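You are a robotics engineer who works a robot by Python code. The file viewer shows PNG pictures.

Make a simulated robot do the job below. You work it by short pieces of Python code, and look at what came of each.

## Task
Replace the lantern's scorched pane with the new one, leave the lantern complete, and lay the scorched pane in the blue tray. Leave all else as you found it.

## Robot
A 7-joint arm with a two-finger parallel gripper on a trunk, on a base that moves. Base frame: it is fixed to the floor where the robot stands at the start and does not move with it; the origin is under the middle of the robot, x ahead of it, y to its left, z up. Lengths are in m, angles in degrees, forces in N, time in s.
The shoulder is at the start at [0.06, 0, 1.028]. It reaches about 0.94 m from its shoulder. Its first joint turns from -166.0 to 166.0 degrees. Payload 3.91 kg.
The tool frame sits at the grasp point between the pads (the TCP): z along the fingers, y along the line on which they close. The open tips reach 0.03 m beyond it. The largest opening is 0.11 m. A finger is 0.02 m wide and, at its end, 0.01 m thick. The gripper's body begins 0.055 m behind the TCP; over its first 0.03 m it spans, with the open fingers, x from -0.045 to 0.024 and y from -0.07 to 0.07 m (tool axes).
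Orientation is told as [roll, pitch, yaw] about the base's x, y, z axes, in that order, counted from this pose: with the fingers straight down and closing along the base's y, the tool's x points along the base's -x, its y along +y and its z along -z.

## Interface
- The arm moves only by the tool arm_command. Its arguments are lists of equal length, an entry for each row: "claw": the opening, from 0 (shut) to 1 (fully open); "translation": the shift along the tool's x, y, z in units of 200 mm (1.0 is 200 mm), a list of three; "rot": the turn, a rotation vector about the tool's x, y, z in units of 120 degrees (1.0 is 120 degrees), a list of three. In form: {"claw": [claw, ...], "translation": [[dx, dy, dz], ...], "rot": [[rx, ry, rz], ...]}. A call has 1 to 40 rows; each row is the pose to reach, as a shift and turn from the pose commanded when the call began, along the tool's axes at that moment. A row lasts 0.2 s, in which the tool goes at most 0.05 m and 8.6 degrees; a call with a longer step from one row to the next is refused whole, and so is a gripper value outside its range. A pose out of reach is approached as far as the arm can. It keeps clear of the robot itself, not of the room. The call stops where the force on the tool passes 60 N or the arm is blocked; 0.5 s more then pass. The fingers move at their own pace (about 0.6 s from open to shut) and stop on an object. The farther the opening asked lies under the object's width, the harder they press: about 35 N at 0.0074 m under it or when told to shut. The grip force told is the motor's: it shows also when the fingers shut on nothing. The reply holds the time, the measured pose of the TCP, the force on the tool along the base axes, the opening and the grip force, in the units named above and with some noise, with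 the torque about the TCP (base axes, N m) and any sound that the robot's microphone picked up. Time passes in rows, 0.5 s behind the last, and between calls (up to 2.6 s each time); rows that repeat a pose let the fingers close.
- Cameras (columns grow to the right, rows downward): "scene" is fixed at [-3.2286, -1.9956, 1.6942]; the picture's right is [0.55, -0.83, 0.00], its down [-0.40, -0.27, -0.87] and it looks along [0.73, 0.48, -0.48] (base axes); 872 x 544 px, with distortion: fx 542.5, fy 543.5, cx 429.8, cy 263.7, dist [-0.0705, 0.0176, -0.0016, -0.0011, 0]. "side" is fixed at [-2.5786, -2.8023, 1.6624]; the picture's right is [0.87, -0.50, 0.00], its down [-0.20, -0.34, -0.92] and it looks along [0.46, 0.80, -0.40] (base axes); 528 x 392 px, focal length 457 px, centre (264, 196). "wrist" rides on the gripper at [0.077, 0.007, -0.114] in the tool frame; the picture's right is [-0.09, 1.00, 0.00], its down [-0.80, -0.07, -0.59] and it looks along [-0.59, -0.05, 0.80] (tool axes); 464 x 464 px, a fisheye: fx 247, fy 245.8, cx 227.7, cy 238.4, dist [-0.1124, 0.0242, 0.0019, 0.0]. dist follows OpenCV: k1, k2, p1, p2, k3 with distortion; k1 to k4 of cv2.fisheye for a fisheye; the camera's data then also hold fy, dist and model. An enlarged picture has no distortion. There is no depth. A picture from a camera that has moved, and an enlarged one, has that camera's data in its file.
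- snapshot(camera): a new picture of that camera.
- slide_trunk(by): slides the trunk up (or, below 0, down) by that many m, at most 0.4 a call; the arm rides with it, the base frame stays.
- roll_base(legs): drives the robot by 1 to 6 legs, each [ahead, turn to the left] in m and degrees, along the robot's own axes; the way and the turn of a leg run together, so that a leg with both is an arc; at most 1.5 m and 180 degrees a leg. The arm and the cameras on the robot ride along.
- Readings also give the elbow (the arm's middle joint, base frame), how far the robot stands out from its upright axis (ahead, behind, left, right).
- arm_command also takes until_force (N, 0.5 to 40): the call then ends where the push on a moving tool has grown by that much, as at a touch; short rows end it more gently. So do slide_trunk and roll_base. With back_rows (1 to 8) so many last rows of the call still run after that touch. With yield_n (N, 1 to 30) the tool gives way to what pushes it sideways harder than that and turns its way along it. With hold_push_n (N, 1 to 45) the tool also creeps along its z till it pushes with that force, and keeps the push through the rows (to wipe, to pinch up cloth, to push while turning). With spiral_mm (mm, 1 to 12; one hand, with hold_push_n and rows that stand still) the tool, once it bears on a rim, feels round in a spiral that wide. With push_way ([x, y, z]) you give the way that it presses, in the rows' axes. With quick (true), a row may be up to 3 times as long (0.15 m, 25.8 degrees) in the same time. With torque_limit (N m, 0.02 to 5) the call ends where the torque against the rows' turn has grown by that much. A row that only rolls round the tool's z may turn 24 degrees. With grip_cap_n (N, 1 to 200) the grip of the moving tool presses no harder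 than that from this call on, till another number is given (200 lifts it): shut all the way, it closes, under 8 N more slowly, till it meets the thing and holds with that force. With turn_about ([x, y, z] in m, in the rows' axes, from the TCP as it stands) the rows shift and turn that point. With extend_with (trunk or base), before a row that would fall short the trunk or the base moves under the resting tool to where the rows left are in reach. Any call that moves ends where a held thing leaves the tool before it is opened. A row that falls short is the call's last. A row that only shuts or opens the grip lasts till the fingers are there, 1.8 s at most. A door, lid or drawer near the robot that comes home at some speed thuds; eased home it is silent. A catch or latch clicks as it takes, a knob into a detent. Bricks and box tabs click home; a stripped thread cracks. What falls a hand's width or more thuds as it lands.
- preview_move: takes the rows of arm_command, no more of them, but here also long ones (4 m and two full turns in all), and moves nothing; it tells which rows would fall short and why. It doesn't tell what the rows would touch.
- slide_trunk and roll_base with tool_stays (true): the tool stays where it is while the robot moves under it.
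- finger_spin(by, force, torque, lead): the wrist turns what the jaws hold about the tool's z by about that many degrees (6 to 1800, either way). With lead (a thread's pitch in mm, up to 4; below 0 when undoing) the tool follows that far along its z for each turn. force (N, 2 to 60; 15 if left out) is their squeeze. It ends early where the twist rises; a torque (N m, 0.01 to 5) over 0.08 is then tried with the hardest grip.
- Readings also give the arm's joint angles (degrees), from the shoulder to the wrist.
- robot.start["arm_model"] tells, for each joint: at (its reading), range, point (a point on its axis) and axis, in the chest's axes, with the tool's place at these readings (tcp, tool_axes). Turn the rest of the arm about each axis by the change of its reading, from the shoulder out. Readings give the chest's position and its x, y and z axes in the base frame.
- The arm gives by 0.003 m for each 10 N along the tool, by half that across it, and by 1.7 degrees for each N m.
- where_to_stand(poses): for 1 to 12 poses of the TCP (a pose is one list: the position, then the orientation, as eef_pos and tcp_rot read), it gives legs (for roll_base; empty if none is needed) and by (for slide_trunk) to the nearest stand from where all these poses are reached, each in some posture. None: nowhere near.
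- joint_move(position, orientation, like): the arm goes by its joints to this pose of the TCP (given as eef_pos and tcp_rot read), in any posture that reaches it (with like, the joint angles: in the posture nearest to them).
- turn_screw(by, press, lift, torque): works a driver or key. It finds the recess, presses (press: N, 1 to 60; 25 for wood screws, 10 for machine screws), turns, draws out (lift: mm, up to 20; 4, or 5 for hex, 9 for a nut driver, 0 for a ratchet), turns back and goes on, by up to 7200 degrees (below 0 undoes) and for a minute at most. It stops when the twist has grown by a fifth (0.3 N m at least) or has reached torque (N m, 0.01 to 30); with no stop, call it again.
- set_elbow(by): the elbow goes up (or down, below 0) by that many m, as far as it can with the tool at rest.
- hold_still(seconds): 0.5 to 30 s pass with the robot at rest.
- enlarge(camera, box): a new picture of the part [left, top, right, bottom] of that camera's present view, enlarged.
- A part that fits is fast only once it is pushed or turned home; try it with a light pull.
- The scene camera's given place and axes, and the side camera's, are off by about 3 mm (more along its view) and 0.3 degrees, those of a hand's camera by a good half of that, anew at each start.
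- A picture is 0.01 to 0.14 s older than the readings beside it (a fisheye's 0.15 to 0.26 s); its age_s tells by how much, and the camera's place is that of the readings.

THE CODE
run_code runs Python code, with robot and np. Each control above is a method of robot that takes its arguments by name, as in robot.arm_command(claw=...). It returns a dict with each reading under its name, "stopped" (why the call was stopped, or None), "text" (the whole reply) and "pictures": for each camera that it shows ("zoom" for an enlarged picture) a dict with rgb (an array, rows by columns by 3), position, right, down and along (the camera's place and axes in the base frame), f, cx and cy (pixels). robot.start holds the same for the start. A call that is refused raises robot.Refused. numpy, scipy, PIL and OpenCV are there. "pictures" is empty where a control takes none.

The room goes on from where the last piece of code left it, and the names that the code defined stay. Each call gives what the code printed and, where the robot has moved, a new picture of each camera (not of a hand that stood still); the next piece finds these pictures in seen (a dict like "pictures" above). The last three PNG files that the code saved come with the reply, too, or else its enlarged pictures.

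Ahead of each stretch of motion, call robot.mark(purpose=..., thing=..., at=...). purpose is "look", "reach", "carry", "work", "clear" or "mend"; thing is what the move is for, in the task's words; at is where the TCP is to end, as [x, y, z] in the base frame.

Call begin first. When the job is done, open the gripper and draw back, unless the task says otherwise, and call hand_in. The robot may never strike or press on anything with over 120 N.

Request:
begin()

```text
The code runs in /workdir/runs/start0.
time_s: 0.0
eef_pos: [0.2745, -0.2217, 1.1338]
tcp_rot: [0.0, 0.0, 0.1]
contact_force: [-0.5, 0.2, 0.2]
moment: [-0.04, 0.01, 0.0]
finger_gap: 0.1102
finger_force: 0.0
joint angles: [10.0, -13.2, -29.9, 118.7, -6.8, 72.9, -37.2]
elbow: [0.002, -0.0093, 1.406]
trunk travel left (down, up): [-0.473, 0.137]
robot x, y, heading: [0.0007, -0.002, -0.2]
stands out: [0.33, 0.25, 0.258, 0.292]
chest position: [-0.0009, -0.0006, 1.0276]
chest axes: [[1.0, 0.0, 0.0], [0.0, 1.0, 0.0], [0.0, 0.0, 1.0]]
at 0 s; pictures: scene, wrist, side
```

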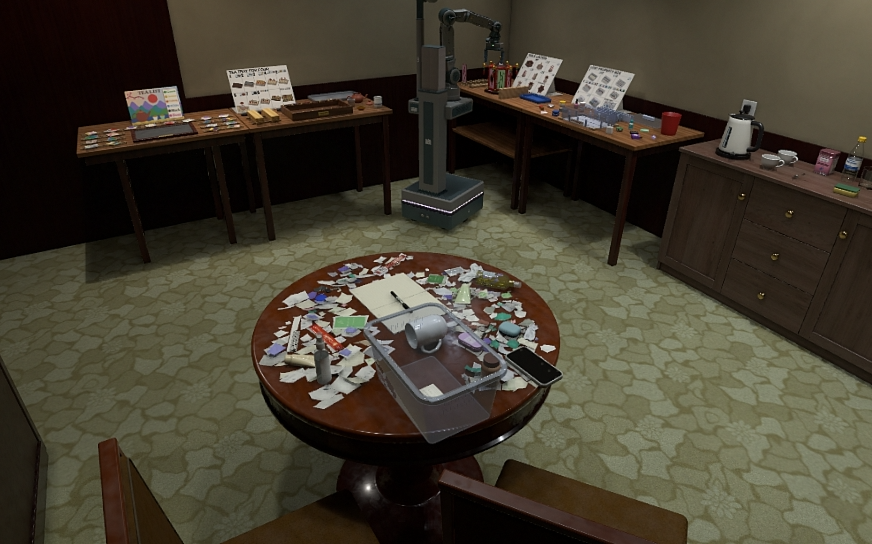

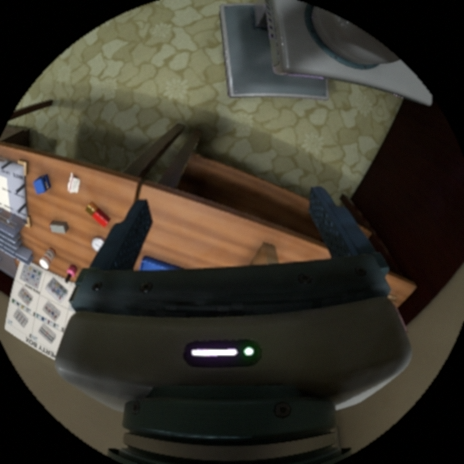

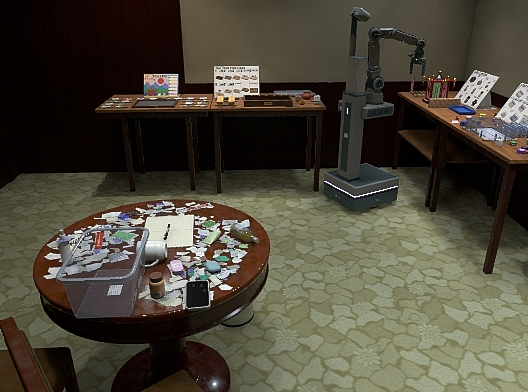

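```python
from PIL import Image
import json
print({k:v for k,v in robot.start.items() if k not in('pictures','text')})
for k,p in robot.start['pictures'].items(): print(k,{a:b for a,b in p.items() if a!='rgb'})
r=robot.enlarge(camera='scene',box=[450,35,595,125]); Image.fromarray(r['pictures']['zoom']['rgb']).save('a.png'); z1=r['pictures']['zoom']
r=robot.enlarge(camera='side',box=[400,55,510,137]); Image.fromarray(r['pictures']['zoom']['rgb']).save('b.png'); z2=r['pictures']['zoom']
print({a:b for a,b in z1.items() if a!='rgb'},z1['rgb'].shape)
```

```text
{'stopped': None, 'time_s': 0.0, 'eef_pos': [0.2745, -0.2217, 1.1338], 'tcp_rot': [0.0, 0.0, 0.1], 'contact_force': [-0.5, 0.2, 0.2], 'moment': [-0.04, 0.01, 0.0], 'finger_gap': 0.1102, 'finger_force': 0.0, 'joint angles': [10.0, -13.2, -29.9, 118.7, -6.8, 72.9, -37.2], 'elbow': [0.002, -0.0093, 1.406], 'trunk travel left (down, up)': [-0.473, 0.137], 'robot x, y, heading': [0.0007, -0.002, -0.2], 'stands out': [0.33, 0.25, 0.258, 0.292], 'chest position': [-0.0009, -0.0006, 1.0276], 'chest axes': [[1.0, 0.0, 0.0], [0.0, 1.0, 0.0], [0.0, 0.0, 1.0]], 'arm_model': {'at': [10.01, -13.21, -29.87, 118.69, -6.84, 72.93, -37.2], 'range': [[-164.0, 164.0], [-84.0, 118.0], [-147.0, 147.0], [2.0, 147.0], [-164.0, 164.0], [-115.0, 115.0], [-172.0, 172.0]], 'point': [[0.06, 0.0, -0.1599], [0.06, 0.0, 0.0001], [0.0343, 0.0045, 0.111], [0.0026, -0.009, 0.3775], [0.094, -0.084, 0.3805], [0.2752, -0.2216, 0.3107], [0.2752, -0.2216, 0.2407]], 'axis': [[0.0, 0.0, -1.0], [0.1739, 0.9848, 0.0], [-0.2251, 0.0397, 0.9735], [0.6282, 0.7697, 0.1138], [0.7614, -0.578, -0.2935], [0.6047, 0.7965, 0.0], [0.0, 0.0, -1.0]], 'slides': [False, False, False, False, False, False, False], 'tcp': [0.2752, -0.2216, 0.1057], 'tool_axes': [[-1.0, 0.0001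, 0.0], [0.0001, 1.0, 0.0], [0.0, 0.0, -1.0]]}}
scene {'position': array([-3.2286, -1.9956,  1.6942]), 'right': array([ 0.5545, -0.8322,  0.    ]), 'down': array([-0.4034, -0.2688, -0.8747]), 'along': array([ 0.7279,  0.485 , -0.4847]), 'f': 542.5, 'cx': 429.8, 'cy': 263.7, 'fy': 543.5, 'dist': array([-0.0705,  0.0176, -0.0016, -0.0011,  0.    ]), 'model': 'radial', 'age_s': 0.103}
wrist {'position': array([ 0.1978, -0.2149,  1.2475]), 'right': array([ 0.0866,  0.9962, -0.001 ]), 'down': array([ 0.801 , -0.069 ,  0.5946]), 'along': array([ 0.5924, -0.0523, -0.804 ]), 'f': 247.0, 'cx': 227.7, 'cy': 238.4, 'fy': 245.8, 'dist': array([-0.1124,  0.0242,  0.0019,  0.    ]), 'model': 'fisheye', 'age_s': 0.204}
side {'position': array([-2.5786, -2.8023,  1.6624]), 'right': array([ 0.8672, -0.498 ,  0.    ]), 'down': array([-0.1975, -0.3439, -0.918 ]), 'along': array([ 0.4571,  0.7961, -0.3966]), 'f': 456.8, 'cx': 264.0, 'cy': 196.0, 'age_s': 0.06}
{'position': array([-3.2286, -1.9956,  1.6942]), 'right': array([ 0.5545, -0.8322,  0.    ]), 'down': array([-0.4034, -0.2688, -0.8747]), 'along': array([ 0.7279,  0.485 , -0.4847]), 'f': 3172.5, 'cx': -115.6, 'cy': 1357.5, 'age_s': 0.103} (545, 872, 3)
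at 0 s; pictures: a.png, b.png
```

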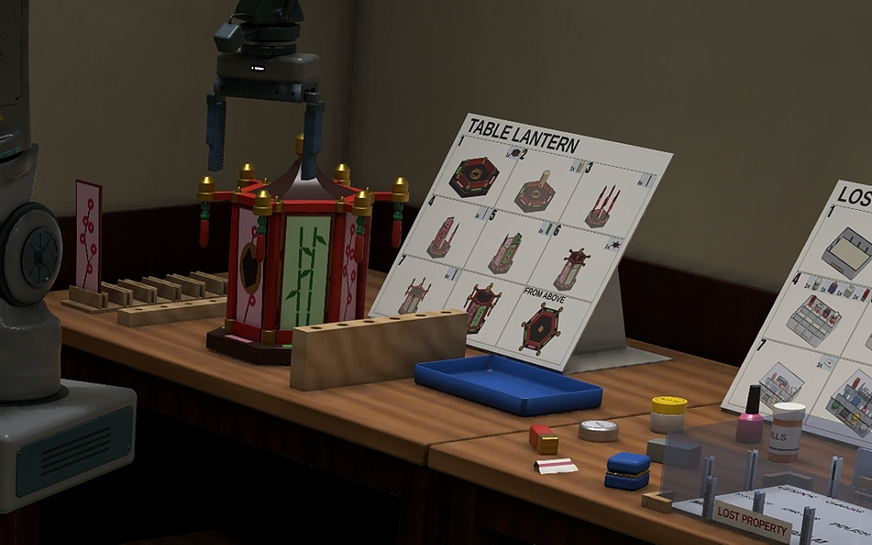

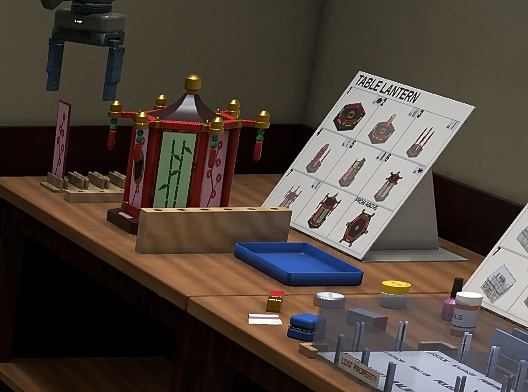

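```python
def zoom(cam,box,name=None,scale=1):
    r=robot.enlarge(camera=cam,box=box); p=r['pictures']['zoom']
    if name:
        im=Image.fromarray(p['rgb'])
        if scale!=1: im=im.resize((int(im.width*scale),int(im.height*scale)),Image.LANCZOS)
        im.save(name)
    return p
zs1=zoom('scene',[478,50,526,100],'a.png',1.6)
zs2=zoom('scene',[508,50,568,100],'b.png',1.6)
zs3=zoom('side',[418,65,462,112],'c.png',2)
```

```text
at 0 s; pictures: a.png, b.png, c.png
```

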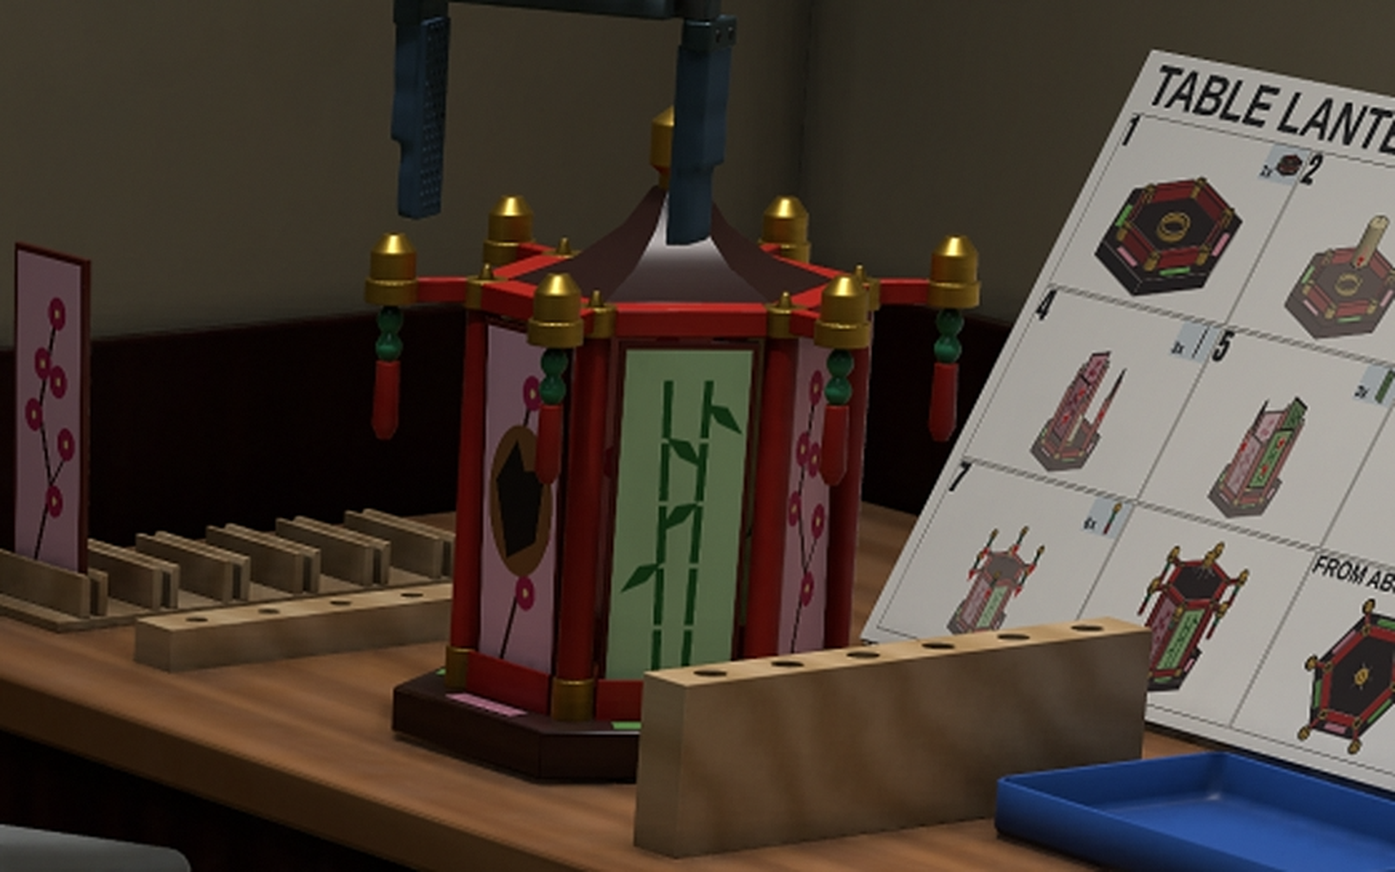

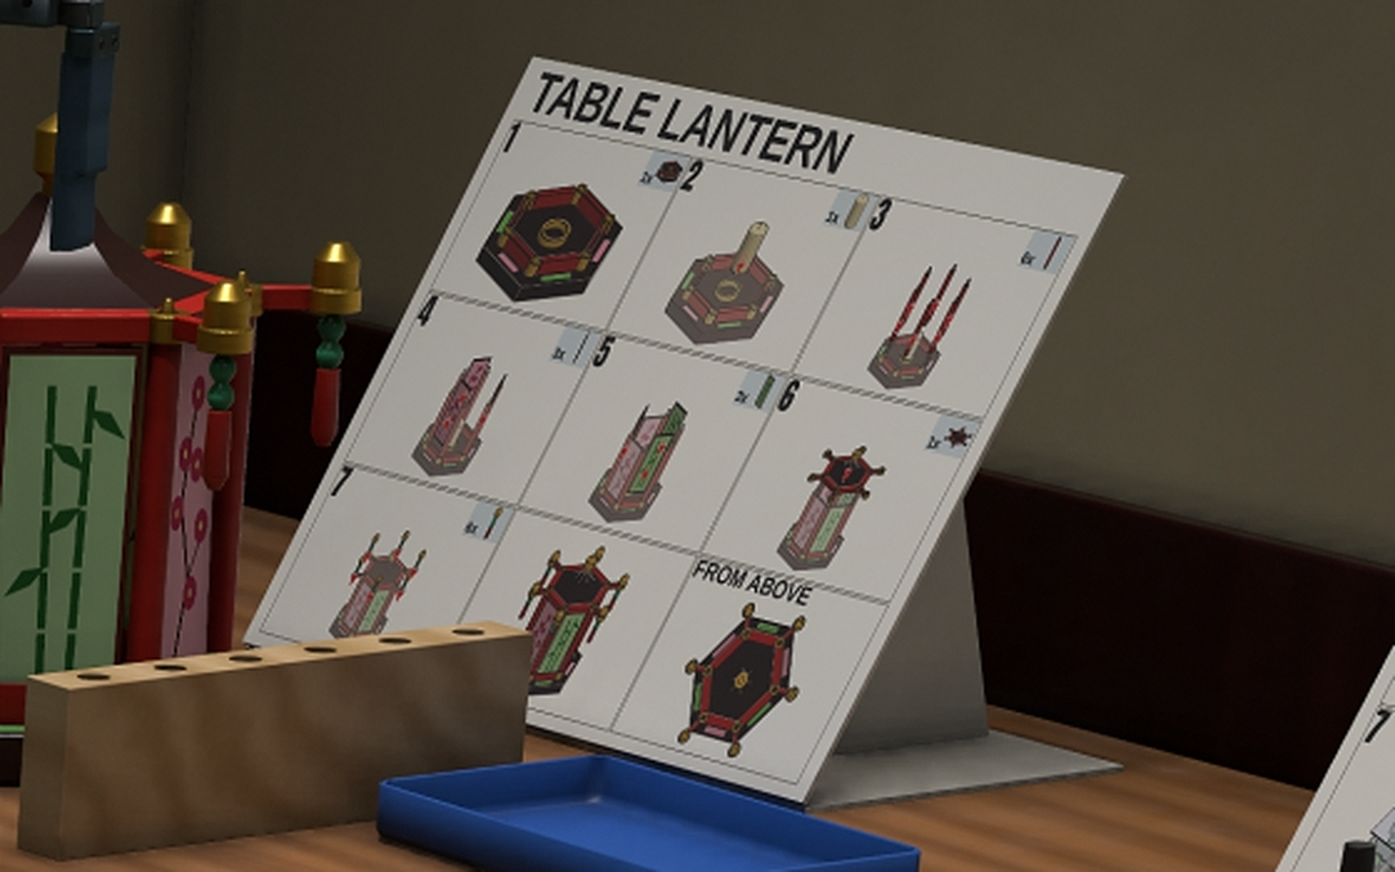

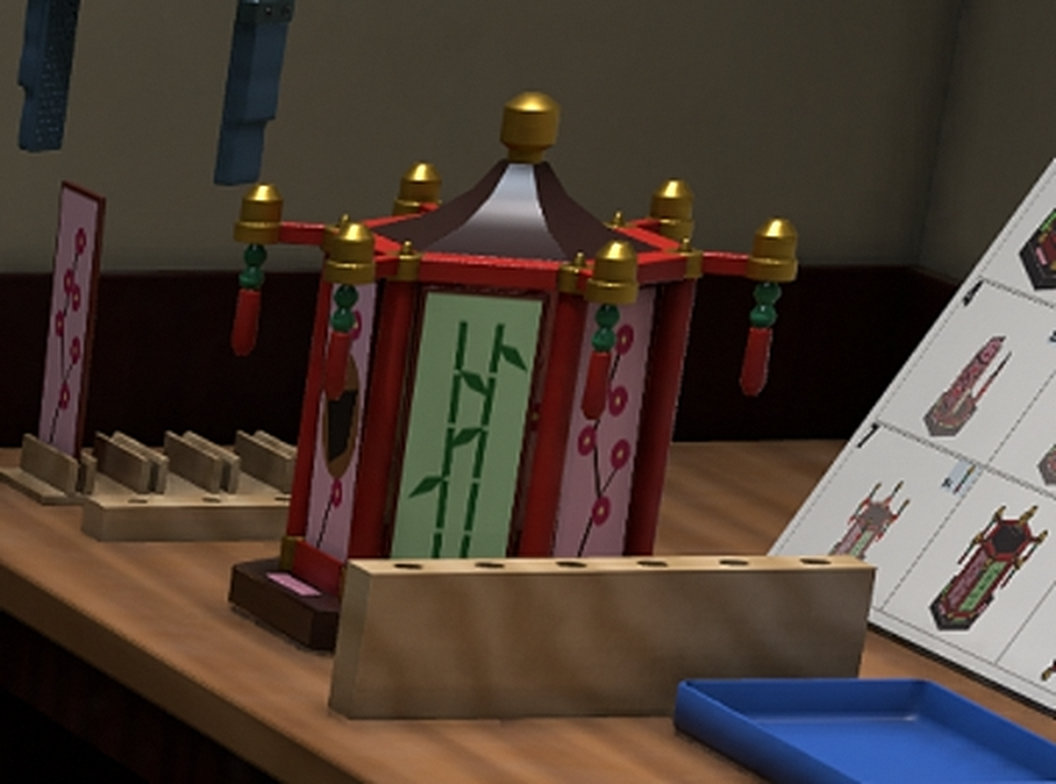

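```python
import cv2
from scipy.spatial.transform import Rotation as Rot
np.set_printoptions(precision=4,suppress=True,linewidth=150)
def ray(p,u,v):
    fx=p['f']; fy=p.get('fy',fx)
    m=p.get('model')
    K=np.array([[fx,0,p['cx']],[0,fy,p['cy']],[0,0,1.]])
    if m=='fisheye':
        xd=(u-p['cx'])/fx; yd=(v-p['cy'])/fy; td=np.hypot(xd,yd); t=td; k=p['dist']
        for _ in range(30):
            f=t*(1+k[0]*t**2+k[1]*t**4+k[2]*t**6+k[3]*t**8)-td
            df=1+3*k[0]*t**2+5*k[1]*t**4+7*k[2]*t**6+9*k[3]*t**8
            t-=f/df
        s=np.sin(t)/max(td,1e-9); c=np.array([xd*s,yd*s,np.cos(t)])
    elif m=='radial':
        q=cv2.undistortPoints(np.array([[[u,v]]],float),K,np.array(p['dist'],float))[0,0]; c=np.array([q[0],q[1],1])
    else: c=np.array([(u-p['cx'])/fx,(v-p['cy'])/fy,1])
    d=c[0]*np.array(p['right'])+c[1]*np.array(p['down'])+c[2]*np.array(p['along'])
    return np.array(p['position'],float),d/np.linalg.norm(d)
def proj(p,X):
    X=np.atleast_2d(X)-np.array(p['position']); c=np.stack([X@p['right'],X@p['down'],X@p['along']],1)
    fx=p['f']; fy=p.get('fy',fx); m=p.get('model')
    if m=='fisheye':
        r=np.hypot(c[:,0],c[:,1]); t=np.arctan2(r,c[:,2]); k=p['dist']
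        td=t*(1+k[0]*t**2+k[1]*t**4+k[2]*t**6+k[3]*t**8)
        o=np.stack([fx*td*c[:,0]/r+p['cx'],fy*td*c[:,1]/r+p['cy']],1)
    elif m=='radial':
        K=np.array([[fx,0,p['cx']],[0,fy,p['cy']],[0,0,1.]])
        o=cv2.projectPoints(c,np.zeros(3),np.zeros(3),K,np.array(p['dist'],float))[0][:,0]
    else: o=np.stack([fx*c[:,0]/c[:,2]+p['cx'],fy*c[:,1]/c[:,2]+p['cy']],1)
    return o if len(o)>1 else o[0]
def tri(rs):
    A=np.zeros((3,3));b=np.zeros(3)
    for o,d in rs:
        M=np.eye(3)-np.outer(d,d);A+=M;b+=M@o
    X=np.linalg.solve(A,b)
    return X,[round(float(np.linalg.norm(np.cross(X-o,d))),4) for o,d in rs]
def onz(r,z):
    o,d=r; return o+d*(z-o[2])/d[2]
pts={'knobtop':((668,105),(531,93)),
'tasL':((394,234),(263,184)),'tasFL':((557,273),(352,222)),'tasFR':((845,275),(617,241)),'tasR':((956,236),(777,220)),'tasBR':((787,197),(675,181)),'tasBL':((512,196),(422,164)),
'tasLbot':((384,439),(242,355)),'tasRbot':((941,441),(753,394)),
'newpaneTL':((16,243),(63,181)),'newpaneTR':((90,260),(104,198)),
'rackTop1':((683,686),(368,574)),'rackBot1':((676,857),(352,716)),'rackTop0':((646,672),(349,561)),'rackTop2':((1150,630),(875,569)),
'trayc':((999,778),(678,684)),'baseL':((392,732),(229,603)),'baseLtop':((393,688),(232,566)),
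'fingerL':((418,216),(39,151)),'fingerR':((686,243),(233,184))}
for k,(a,b) in pts.items():
    print(k,*tri([ray(zs1,a[0]/1.6,a[1]/1.6),ray(zs3,b[0]/2,b[1]/2)]))
print(zs1['rgb'].shape,zs3['rgb'].shape,zs1['f'],zs3['f'])
```

```text
knobtop [0.9096 0.0786 1.0626] [0.0036, 0.0036]
tasL [0.8164 0.171  1.0091] [0.0037, 0.0037]
tasFL [0.7504 0.0502 1.0104] [0.0036, 0.0036]
tasFR [ 0.8276 -0.058   1.0091] [0.0038, 0.0038]
tasR [ 0.9625 -0.0494  1.0083] [0.0037, 0.0037]
tasBR [1.0277 0.0712 1.0079] [0.0037, 0.0037]
tasBL [0.9525 0.1806 1.0085] [0.0036, 0.0036]
tasLbot [0.8217 0.1741 0.9157] [0.0037, 0.0037]
tasRbot [ 0.9706 -0.0458  0.9148] [0.0041, 0.0041]
newpaneTL [1.0086 0.4895 0.9542] [0.0038, 0.0038]
newpaneTR [0.9776 0.4282 0.955 ] [0.0036, 0.0036]
rackTop1 [ 0.6546 -0.0743  0.8555] [0.0032, 0.0032]
rackBot1 [ 0.6574 -0.0747  0.7801] [0.004, 0.004]
rackTop0 [ 0.6707 -0.0472  0.856 ] [0.0032, 0.0032]
rackTop2 [ 0.9031 -0.1906  0.8532] [0.0035, 0.0035]
trayc [ 0.7829 -0.1747  0.8037] [0.0026, 0.0026]
baseL [0.83   0.1667 0.7792] [0.0034, 0.0034]
baseLtop [0.8275 0.166  0.8003] [0.0033, 0.0033]
fingerL [ 0.3698 -0.0792  1.0925] [0.003, 0.003]
fingerR [ 0.365  -0.2064  1.0935] [0.0033, 0.0033]
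(545, 872, 3) (392, 528, 3) 5748.8 3810.2
at 0 s; pictures: none, as the robot has not moved
```

```python
tcp=np.array([0.2749,-0.2217,1.1335])
known={'fingerL':tcp+[0,0.060,-0.03],'fingerR':tcp+[0,-0.060,-0.03]}
def corr(p,pairs):
    a=np.mean([ray(p,*uv)[1] for uv,X in pairs],0); b=np.mean([(X-p['position'])/np.linalg.norm(X-p['position']) for uv,X in pairs],0)
    a/=np.linalg.norm(a);b/=np.linalg.norm(b)
    return Rot.from_rotvec(np.cross(a,b)).as_matrix()
Cs=corr(zs1,[(np.array(pts[k][0])/1.6,known[k]) for k in known]); Cd=corr(zs3,[(np.array(pts[k][1])/2,known[k]) for k in known])
print(np.degrees(Rot.from_matrix(Cs).as_rotvec()),np.degrees(Rot.from_matrix(Cd).as_rotvec()))
def fix(p,C):
    q=dict(p)
    for k in('right','down','along'): q[k]=C@np.array(p[k])
    return q
s1=fix(zs1,Cs); s3=fix(zs3,Cd)
P0={}
for k,(a,b) in pts.items():
    X,e=tri([ray(s1,a[0]/1.6,a[1]/1.6),ray(s3,b[0]/2,b[1]/2)]);P0[k]=X;print(k,X,e)
w0=robot.start['pictures']['wrist']
Image.fromarray(w0['rgb']).resize((1160,1160),Image.LANCZOS).save('a.png')
zoom('scene',[400,0,620,140],'b.png',1.5);
zoom('side',[330,0,528,220],'c.png',2);
```

```text
[-0.0787  0.0233 -0.3966] [-0.0926  0.1136  0.0516]
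knobtop [ 0.7855 -0.0189  1.0756] [0.0, 0.0]
tasL [0.6969 0.0714 1.0238] [0.0001, 0.0001]
tasFL [ 0.6356 -0.0433  1.0248] [0.0001, 0.0001]
tasFR [ 0.7091 -0.1487  1.0237] [0.0003, 0.0003]
tasR [ 0.836  -0.1431  1.0234] [0.0001, 0.0001]
tasBR [ 0.8964 -0.0285  1.0232] [0.0, 0.0]
tasBL [0.8249 0.0779 1.0237] [0.0001, 0.0001]
tasLbot [0.7015 0.0739 0.9336] [0.0001, 0.0001]
tasRbot [ 0.8432 -0.14    0.9332] [0.0005, 0.0005]
newpaneTL [0.8746 0.3721 0.9717] [0.0001, 0.0001]
newpaneTR [0.846  0.3142 0.9723] [0.0002, 0.0002]
rackTop1 [ 0.5454 -0.1616  0.8745] [0.0, 0.0]
rackBot1 [ 0.5479 -0.1623  0.8015] [0.0008, 0.0008]
rackTop0 [ 0.5605 -0.1359  0.8751] [0.0001, 0.0001]
rackTop2 [ 0.7802 -0.2782  0.8733] [0.0002, 0.0002]
trayc [ 0.6668 -0.2609  0.8249] [0.0006, 0.0006]
baseL [0.7088 0.0662 0.8018] [0.0001, 0.0001]
baseLtop [0.7065 0.0656 0.8222] [0.0002, 0.0002]
fingerL [ 0.2767 -0.1604  1.1031] [0.0002, 0.0002]
fingerR [ 0.2731 -0.2829  1.1039] [0.0002, 0.0002]
at 0 s; pictures: a.png, b.png, c.png
```

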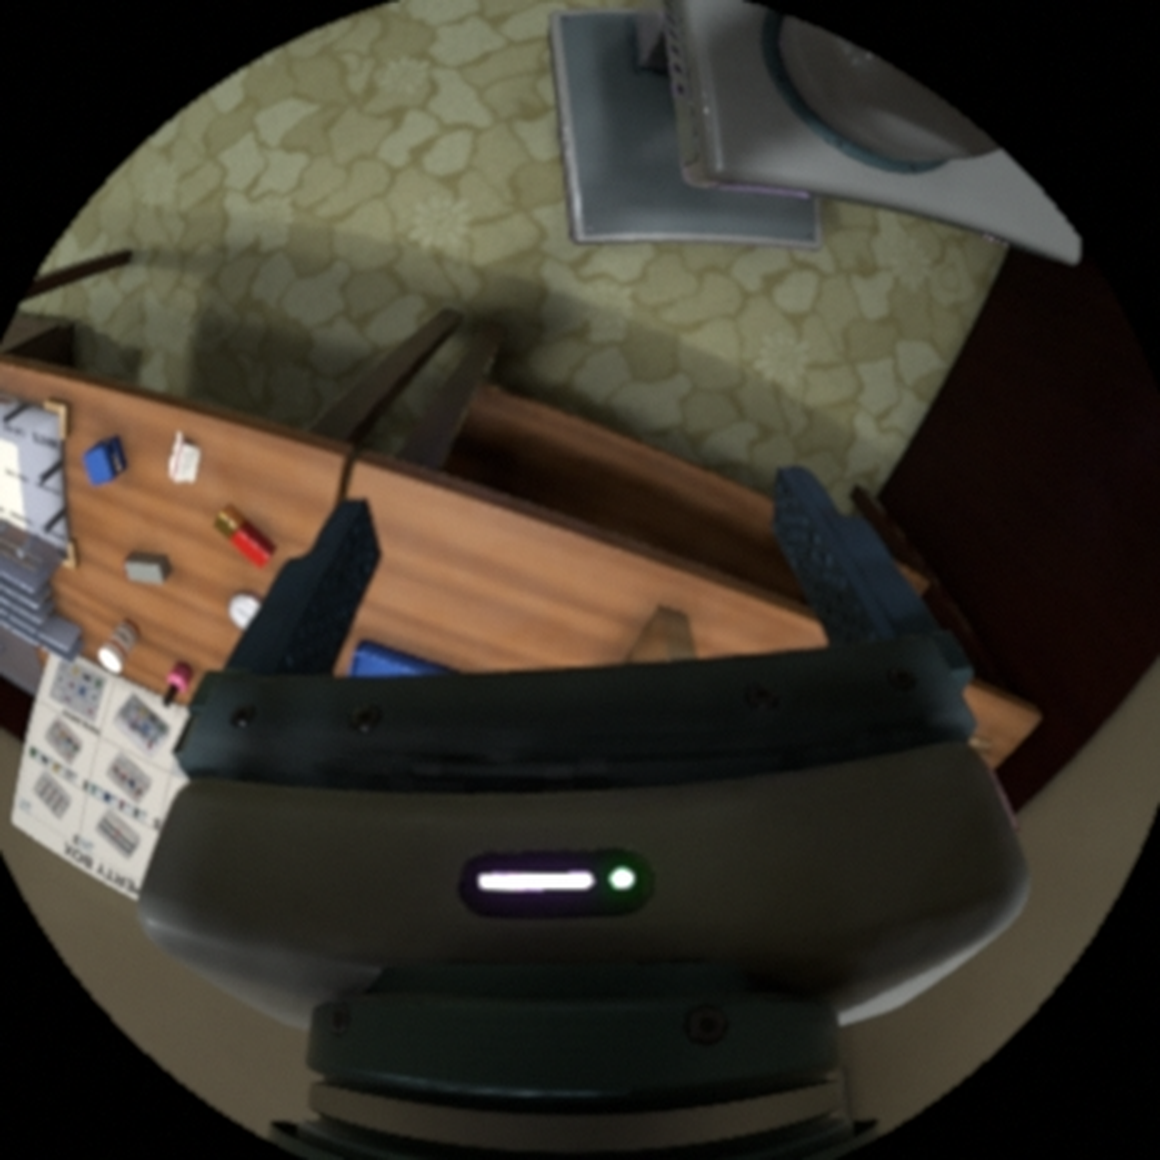

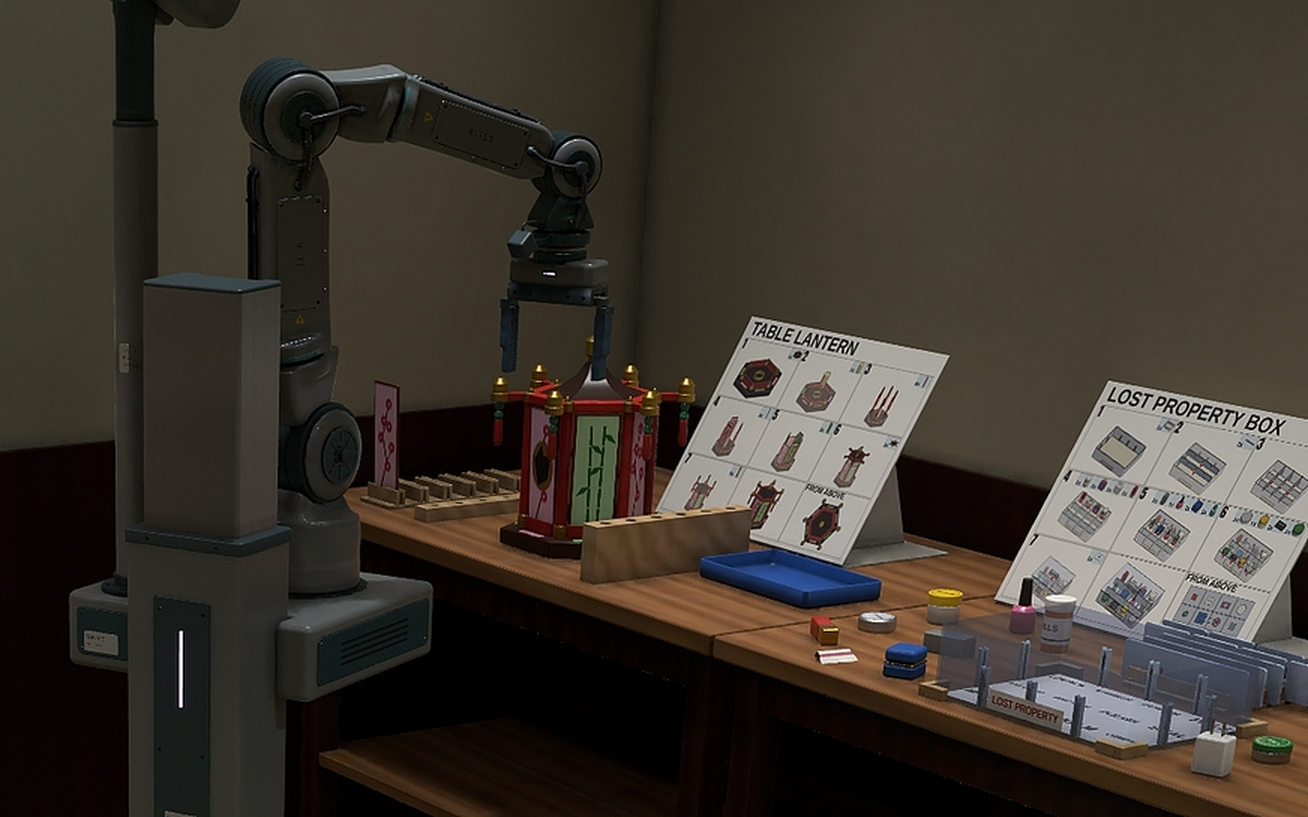

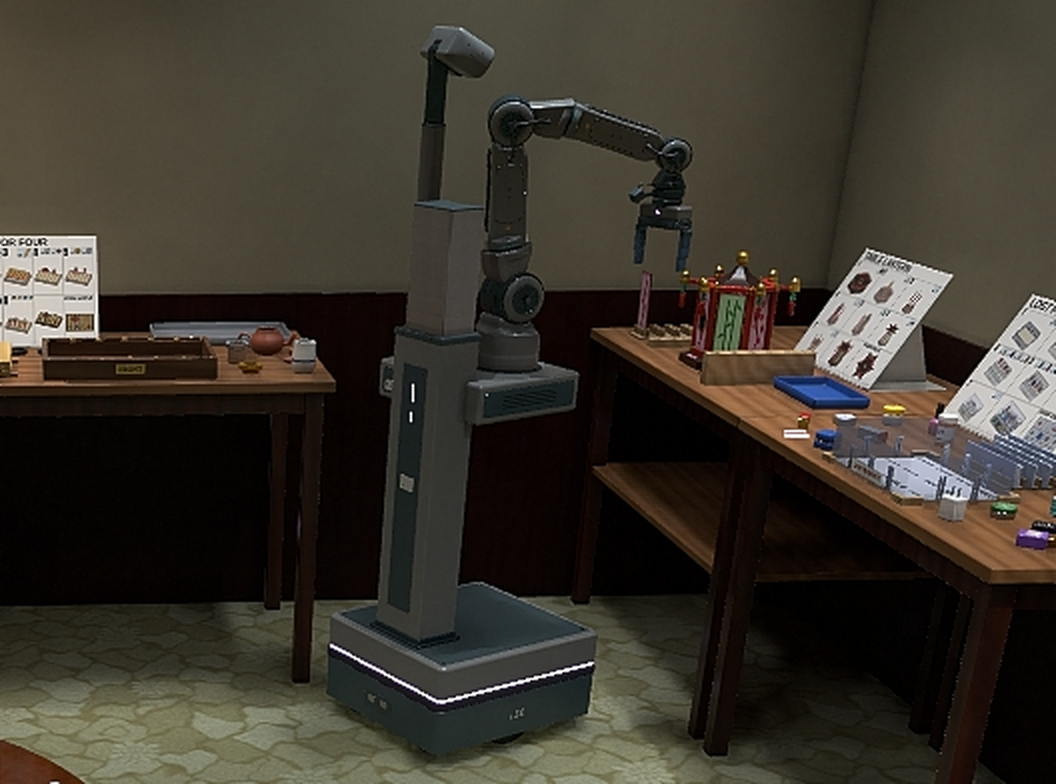

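```python
zw=fix(zoom('scene',[450,45,580,126]),Cs); zd=fix(zoom('side',[392,62,512,140]),Cd)
Image.fromarray(zw['rgb']).resize((int(zw['rgb'].shape[1]*1.6),int(zw['rgb'].shape[0]*1.6)),Image.LANCZOS).save('a.png')
def ortho(p,z,x0,x1,y0,y1,res=0.001,grid=0.1):
    xs=np.arange(x1,x0,-res); ys=np.arange(y1,y0,-res)
    Y,X=np.meshgrid(ys,xs); Q=np.stack([X.ravel(),Y.ravel(),np.full(X.size,z)],1)
    uv=proj(p,Q).reshape(*X.shape,2).astype(np.float32)
    im=cv2.remap(p['rgb'],uv[...,0],uv[...,1],cv2.INTER_CUBIC).copy()
    if grid:
        for x in np.arange(np.ceil(x0/grid)*grid,x1,grid):
            r=int(round((x1-x)/res)); cv2.line(im,(0,r),(im.shape[1],r),(0,255,255),1); cv2.putText(im,'%.2f'%x,(2,r-2),0,0.4,(255,255,0))
        for y in np.arange(np.ceil(y0/grid)*grid,y1,grid):
            c=int(round((y1-y)/res)); cv2.line(im,(c,0),(c,im.shape[0]),(0,255,255),1); cv2.putText(im,'%.2f'%y,(c+2,12),0,0.4,(255,255,0))
    return im
Image.fromarray(ortho(zd,0.801,0.2,1.5,-0.8,0.7,0.0014)).save('b.png')
Image.fromarray(ortho(w0,0.801,0.0,1.3,-0.8,0.7,0.0014)).save('c.png')
```

```text
at 0 s; pictures: a.png, b.png, c.png
```

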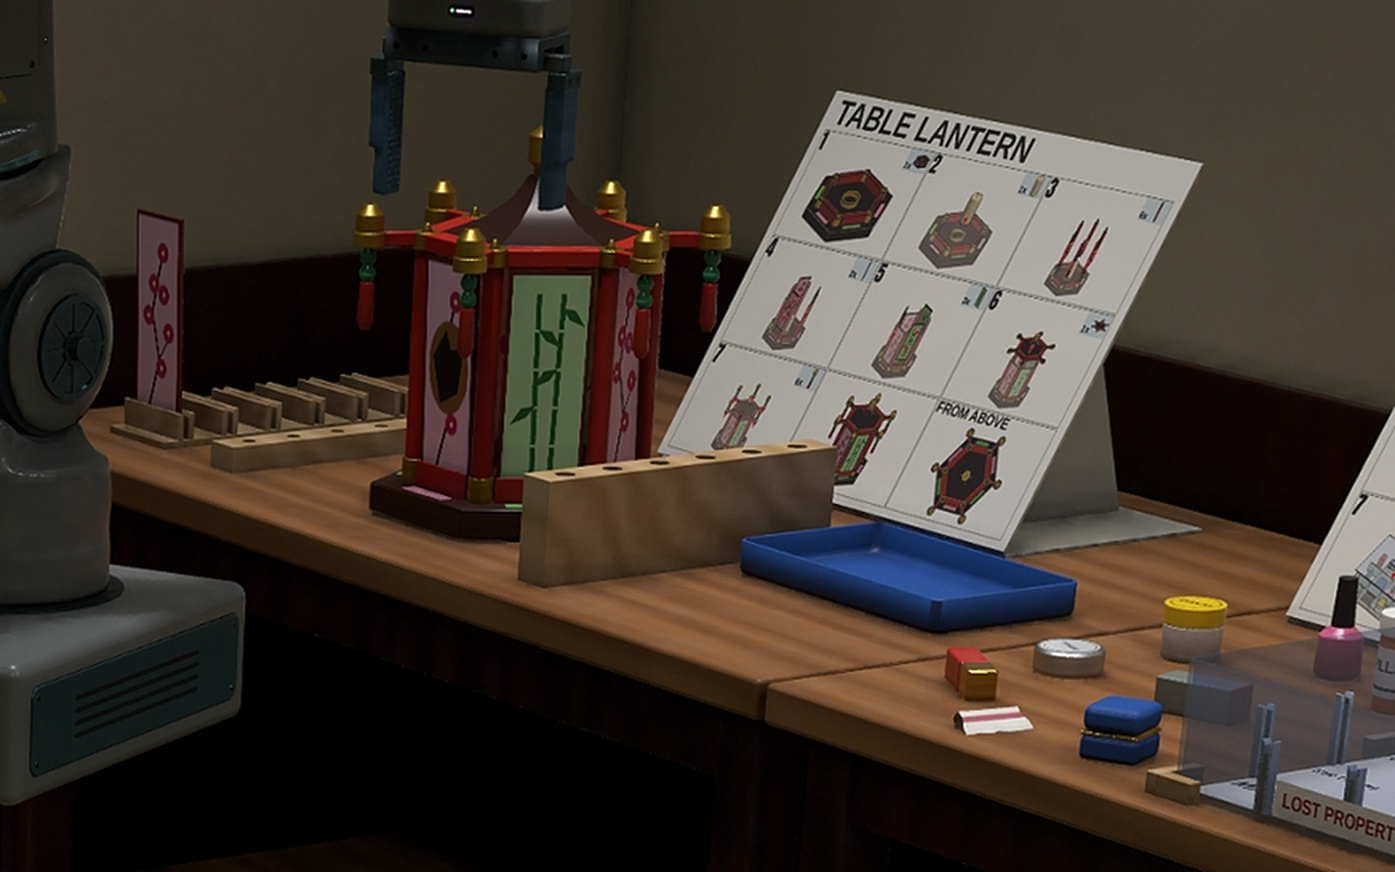

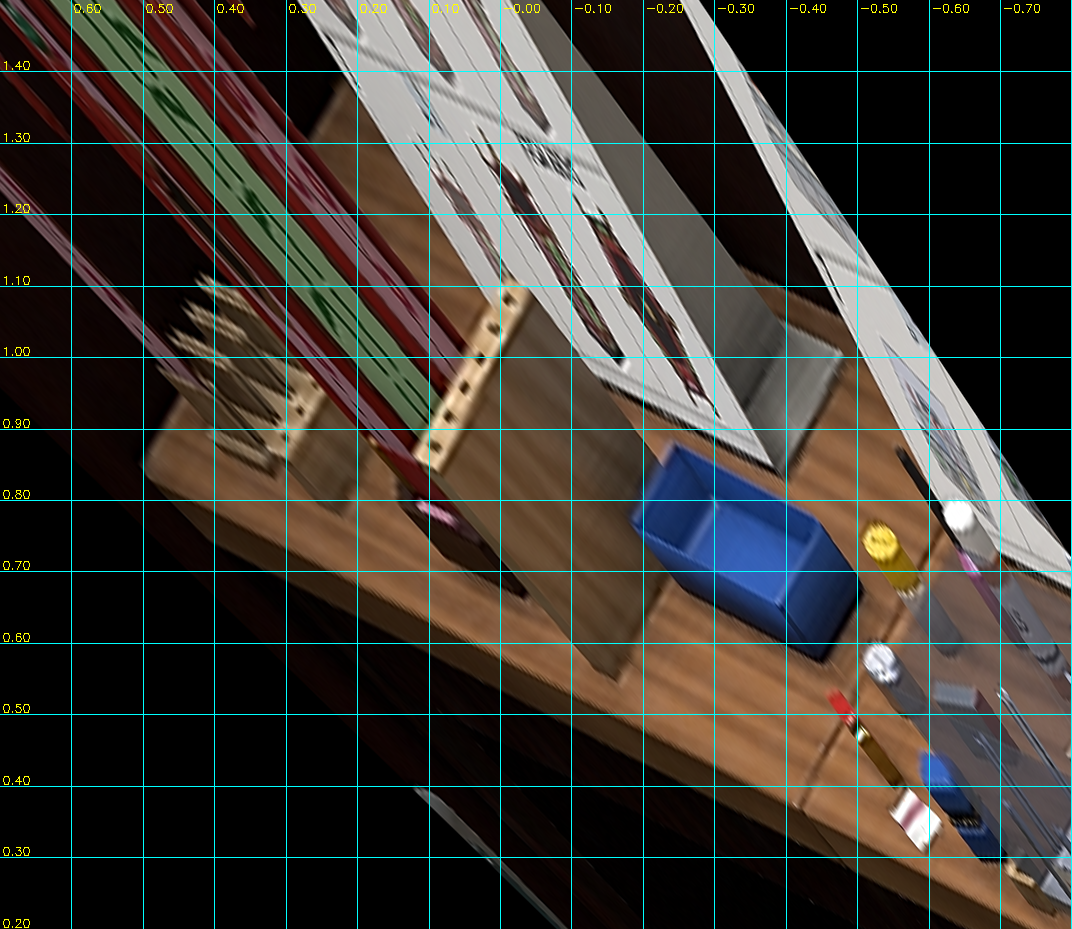

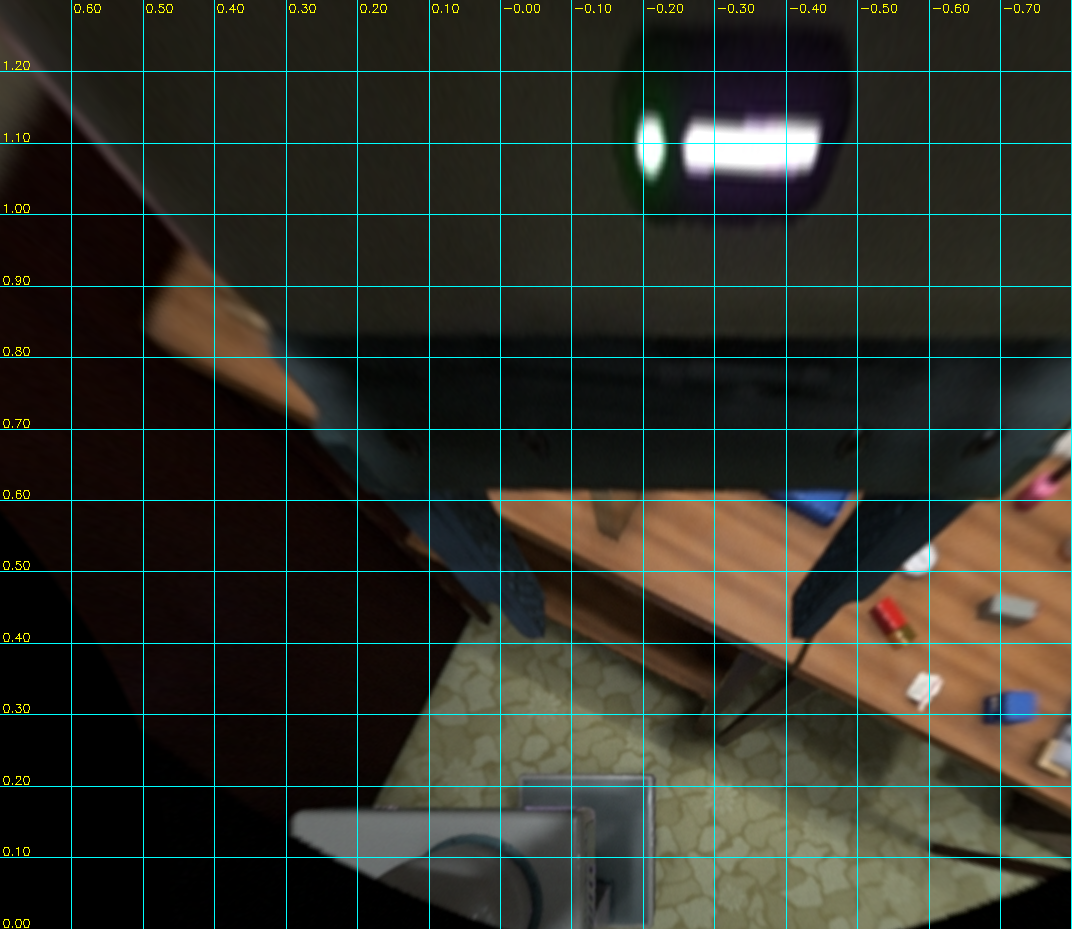

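```python
TH=np.radians(-26.8); U=np.array([np.cos(TH),np.sin(TH),0]); V=np.array([-np.sin(TH),np.cos(TH),0]); Z=np.array([0,0,1.])
T=np.stack([U,V,Z],1)
def W(u,v=None,z=None): return T@(np.array(u,float) if v is None else np.array([u,v,z],float))
def tf(X): return np.asarray(X)@T
sc=fix(robot.start['pictures']['scene'],Cs); sd=fix(robot.start['pictures']['side'],Cd)
print('leg',tf(onz(ray(sc,388,214),0)),tf(onz(ray(sd,316,191),0)),'corner',tf(onz(ray(sd,326,106),0.80)))
print('base corners',[onz(ray(sd,330+a/2,b/2),0.25) for a,b in[(329,617),(440,672),(598,628),(480,583)]])
print('legs of the work table',tf(onz(ray(sd,330+581/2,602/2),0)),tf(onz(ray(sd,330+690/2,738/2),0)))
L=[]
for i in range(8):
    r=robot.snapshot(camera='wrist'); 
    L.append(r)
print(r.keys()); print(r['text'])
for r in L: print(r.get('time_s'),r.get('eef_pos'),r.get('tcp_rot'),r['pictures']['wrist']['position'],r['pictures']['wrist']['along'])
```

```text
leg [-0.3465  0.2469  0.    ] [-0.3467  0.2442  0.    ] corner [-0.2966  0.2368  0.8   ]
base corners [array([-0.6707, -1.7632,  0.25  ]), array([-0.6319, -2.0163,  0.25  ]), array([-0.143 , -2.1159,  0.25  ]), array([-0.2007, -1.8691,  0.25  ])]
legs of the work table [ 1.2014 -1.5305  0.    ] [ 1.0497 -2.0666  0.    ]
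dict_keys(['stopped', 'text', 'taken', 'pictures'])
taken
None None None [ 0.1978 -0.2149  1.2475] [ 0.5924 -0.0523 -0.804 ]
None None None [ 0.1978 -0.2149  1.2475] [ 0.5924 -0.0523 -0.804 ]
None None None [ 0.1978 -0.2149  1.2475] [ 0.5924 -0.0523 -0.804 ]
None None None [ 0.1978 -0.2149  1.2475] [ 0.5924 -0.0523 -0.804 ]
None None None [ 0.1978 -0.2149  1.2475] [ 0.5924 -0.0523 -0.804 ]
None None None [ 0.1978 -0.2149  1.2475] [ 0.5924 -0.0523 -0.804 ]
None None None [ 0.1978 -0.2149  1.2475] [ 0.5924 -0.0523 -0.804 ]
None None None [ 0.1978 -0.2149  1.2475] [ 0.5924 -0.0523 -0.804 ]
at 0 s; pictures: none, as the robot has not moved
```

```python
from scipy.optimize import least_squares
AM=robot.start['arm_model']; R0=np.array([[-1,0,0],[0,1,0],[0,0,-1.]])
def fk(q,full=False):
    R=np.eye(3);t=np.zeros(3);P=[]
    for i in range(7):
        a=np.array(AM['axis'][i]);p=np.array(AM['point'][i]);Ri=Rot.from_rotvec(a/np.linalg.norm(a)*np.radians(q[i]-AM['at'][i])).as_matrix()
        P.append(R@p+t); t=R@(p-Ri@p)+t; R=R@Ri
    o=(R@np.array(AM['tcp'])+t,R@np.array(AM['tool_axes']).T)
    return o+(P,) if full else o
rg=np.array(AM['range'])
def ik(p,R,q0):
    def f(q):
        a,b=fk(q); return np.r_[(a-p)*1000,Rot.from_matrix(b@R.T).as_rotvec()*300,(q-q0)*0.002]
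    s=least_squares(f,np.clip(q0,rg[:,0]+1,rg[:,1]-1),bounds=(rg[:,0],rg[:,1])); return s.x,np.linalg.norm(s.fun[:6])
def RT(yaw=0,roll=0,pitch=0):
    # orientation in the table's axes: yaw about z first, then roll about u, pitch about v
    return T@Rot.from_euler('y',pitch,degrees=True).as_matrix()@Rot.from_euler('x',roll,degrees=True).as_matrix()@Rot.from_euler('z',yaw,degrees=True).as_matrix()@R0
bp=np.array([0.273,0.022,1.0276]); Rb=Rot.from_euler('z',-24,degrees=True).as_matrix()
tests={'tasFar':(W(0.813,0.379,1.13),RT()),'tasNear':(W(0.587,0.249,1.035),RT()),'rackfar':(W(0.80,0.117,0.91),RT()),'rackNear':(W(0.58,0.117,0.91),RT()),'park':(W(0.575,-0.06,0.89),RT()),
'pane+':(W(0.63,0.314,1.17),RT(90)),'pane-':(W(0.63,0.314,1.17),RT(-90)),'new+':(W(0.612,0.694,1.03),RT(90)),'new-':(W(0.612,0.694,1.03),RT(-90)),'lay':(W(0.775,-0.11,0.89),RT(0,55)),'lay2':(W(0.775,-0.13,0.88),RT(0,60))}
for k,(p,R) in tests.items():
    q,e=ik(Rb.T@(p-bp),Rb.T@R,np.array([0,30,0,80,0,70,0.])); print(k,q.round(0),round(e,2),tf(R[:,2]))
```

```text
tasFar [-20.  29.   3.  68.  -1.  83.  25.] 0.0 [ 0.  0. -1.]
tasNear [ -7.  -5.   9. 130.   1.  55.  18.] 0.0 [ 0.  0. -1.]
rackfar [  5.  31.  -1. 103.   1.  46.  -4.] 0.0 [ 0.  0. -1.]
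rackNear [  5.   7.  -3. 144.   1.  30.  -7.] 0.0 [ 0.  0. -1.]
park [ 33.  17.  -7. 134.   4.  29. -40.] 0.0 [ 0.  0. -1.]
pane+ [-13.  -2.  11. 103.   0.  78. -64.] 0.0 [ 0.  0. -1.]
pane- [ -9.  -2.  14. 103.   0.  78. 116.] 0.0 [ 0.  0. -1.]
new+ [-47.  44.  20.  61. -14.  77. -22.] 0.0 [ 0.  0. -1.]
new- [-65.  43. -15.  61.  10.  77. 144.] 0.0 [ 0.  0. -1.]
lay [ 52.  59.  15.  70.  28.  90. -48.] 0.0 [ 0.      0.8192 -0.5736]
lay2 [ 54.  65.  16.  63.  28.  96. -47.] 0.0 [-0.     0.866 -0.5  ]
at 0 s; pictures: none, as the robot has not moved
```

```python
robot.mark(purpose='reach',thing='lantern',at=[0.42,-0.285,1.134])
r=robot.roll_base(legs=[[0.13,25],[0.135,-50]]); print(r['text']); last=r
print(tf([*r['robot x, y, heading'][:2],0]))
```

```text
time_s: 4.0
eef_pos: [0.4126, -0.2871, 1.133]
tcp_rot: [-0.1, 0.0, -24.8]
contact_force: [-0.3, 0.1, -0.9]
moment: [-0.03, 0.02, -0.01]
finger_gap: 0.1102
finger_force: 0.1
joint angles: [10.0, -13.2, -29.9, 118.7, -6.8, 72.9, -37.2]
elbow: [0.2559, 0.0213, 1.4053]
trunk travel left (down, up): [-0.473, 0.137]
robot x, y, heading: [0.2552, 0.0279, -24.8]
stands out: [0.329, 0.259, 0.258, 0.292]
chest position: [0.2554, 0.0285, 1.0282]
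chest axes: [[0.9077, -0.4195, 0.0002], [0.4195, 0.9077, 0.0], [-0.0002, 0.0001, 1.0]]
[0.2152 0.14   0.    ]
at 4 s; pictures: scene, wrist, side
```

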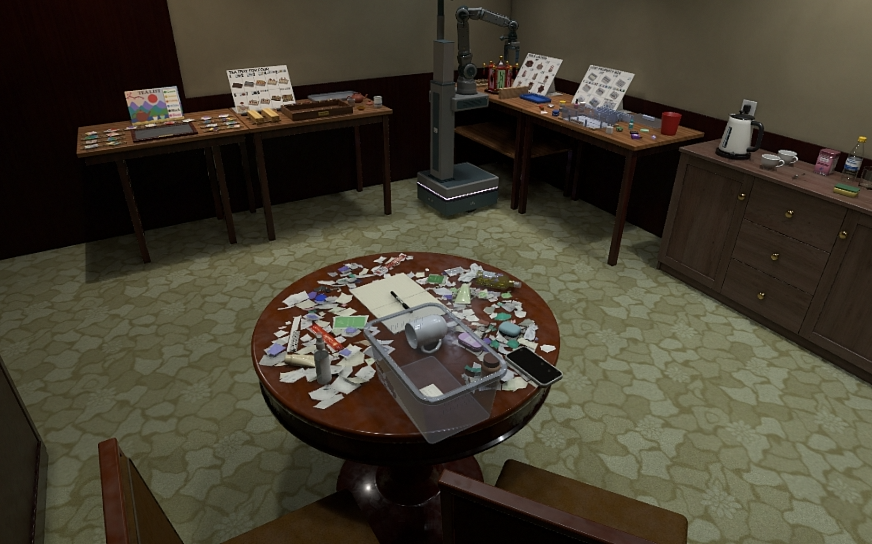

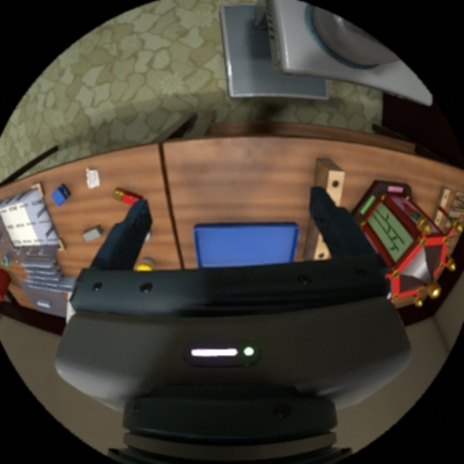

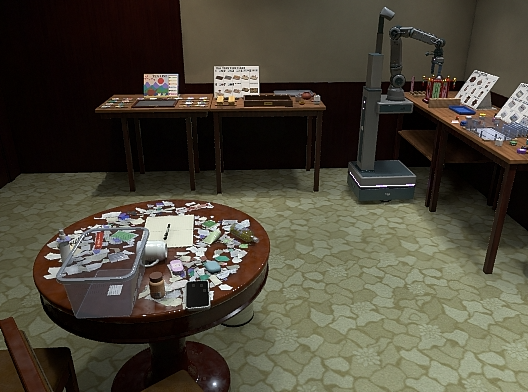

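```python
wA=seen['wrist']; print({a:b for a,b in wA.items() if a!='rgb'})
A1=zoom('wrist',[345,170,464,315],'a.png',2.2)
A2=zoom('wrist',[180,125,360,280],'b.png',2.2)
print({a:b for a,b in A1.items() if a!='rgb'},A1['rgb'].shape)
print({a:b for a,b in A2.items() if a!='rgb'},A2['rgb'].shape)
S1=zoom('scene',[478,50,526,100],'c.png',1.6)
```

```text
{'position': array([ 0.3457, -0.2487,  1.247 ]), 'right': array([ 0.4968,  0.8678, -0.0003]), 'down': array([ 0.6971, -0.3988,  0.5959]), 'along': array([ 0.517 , -0.2962, -0.8031]), 'f': 247.0, 'cx': 227.7, 'cy': 238.4, 'fy': 245.8, 'dist': array([-0.1124,  0.0242,  0.0019,  0.    ]), 'model': 'fisheye', 'age_s': 0.201}
{'position': array([ 0.3457, -0.2487,  1.247 ]), 'right': array([ 0.4968,  0.8678, -0.0003]), 'down': array([ 0.6971, -0.3988,  0.5959]), 'along': array([ 0.517 , -0.2962, -0.8031]), 'f': 327.3, 'cx': -173.6, 'cy': 218.8, 'age_s': 0.201} (464, 464, 3)
{'position': array([ 0.3457, -0.2487,  1.247 ]), 'right': array([ 0.4968,  0.8678, -0.0003]), 'down': array([ 0.6971, -0.3988,  0.5959]), 'along': array([ 0.517 , -0.2962, -0.8031]), 'f': 503.4, 'cx': 109.8, 'cy': 334.4, 'age_s': 0.201} (464, 464, 3)
at 4 s; pictures: a.png, b.png, c.png
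```

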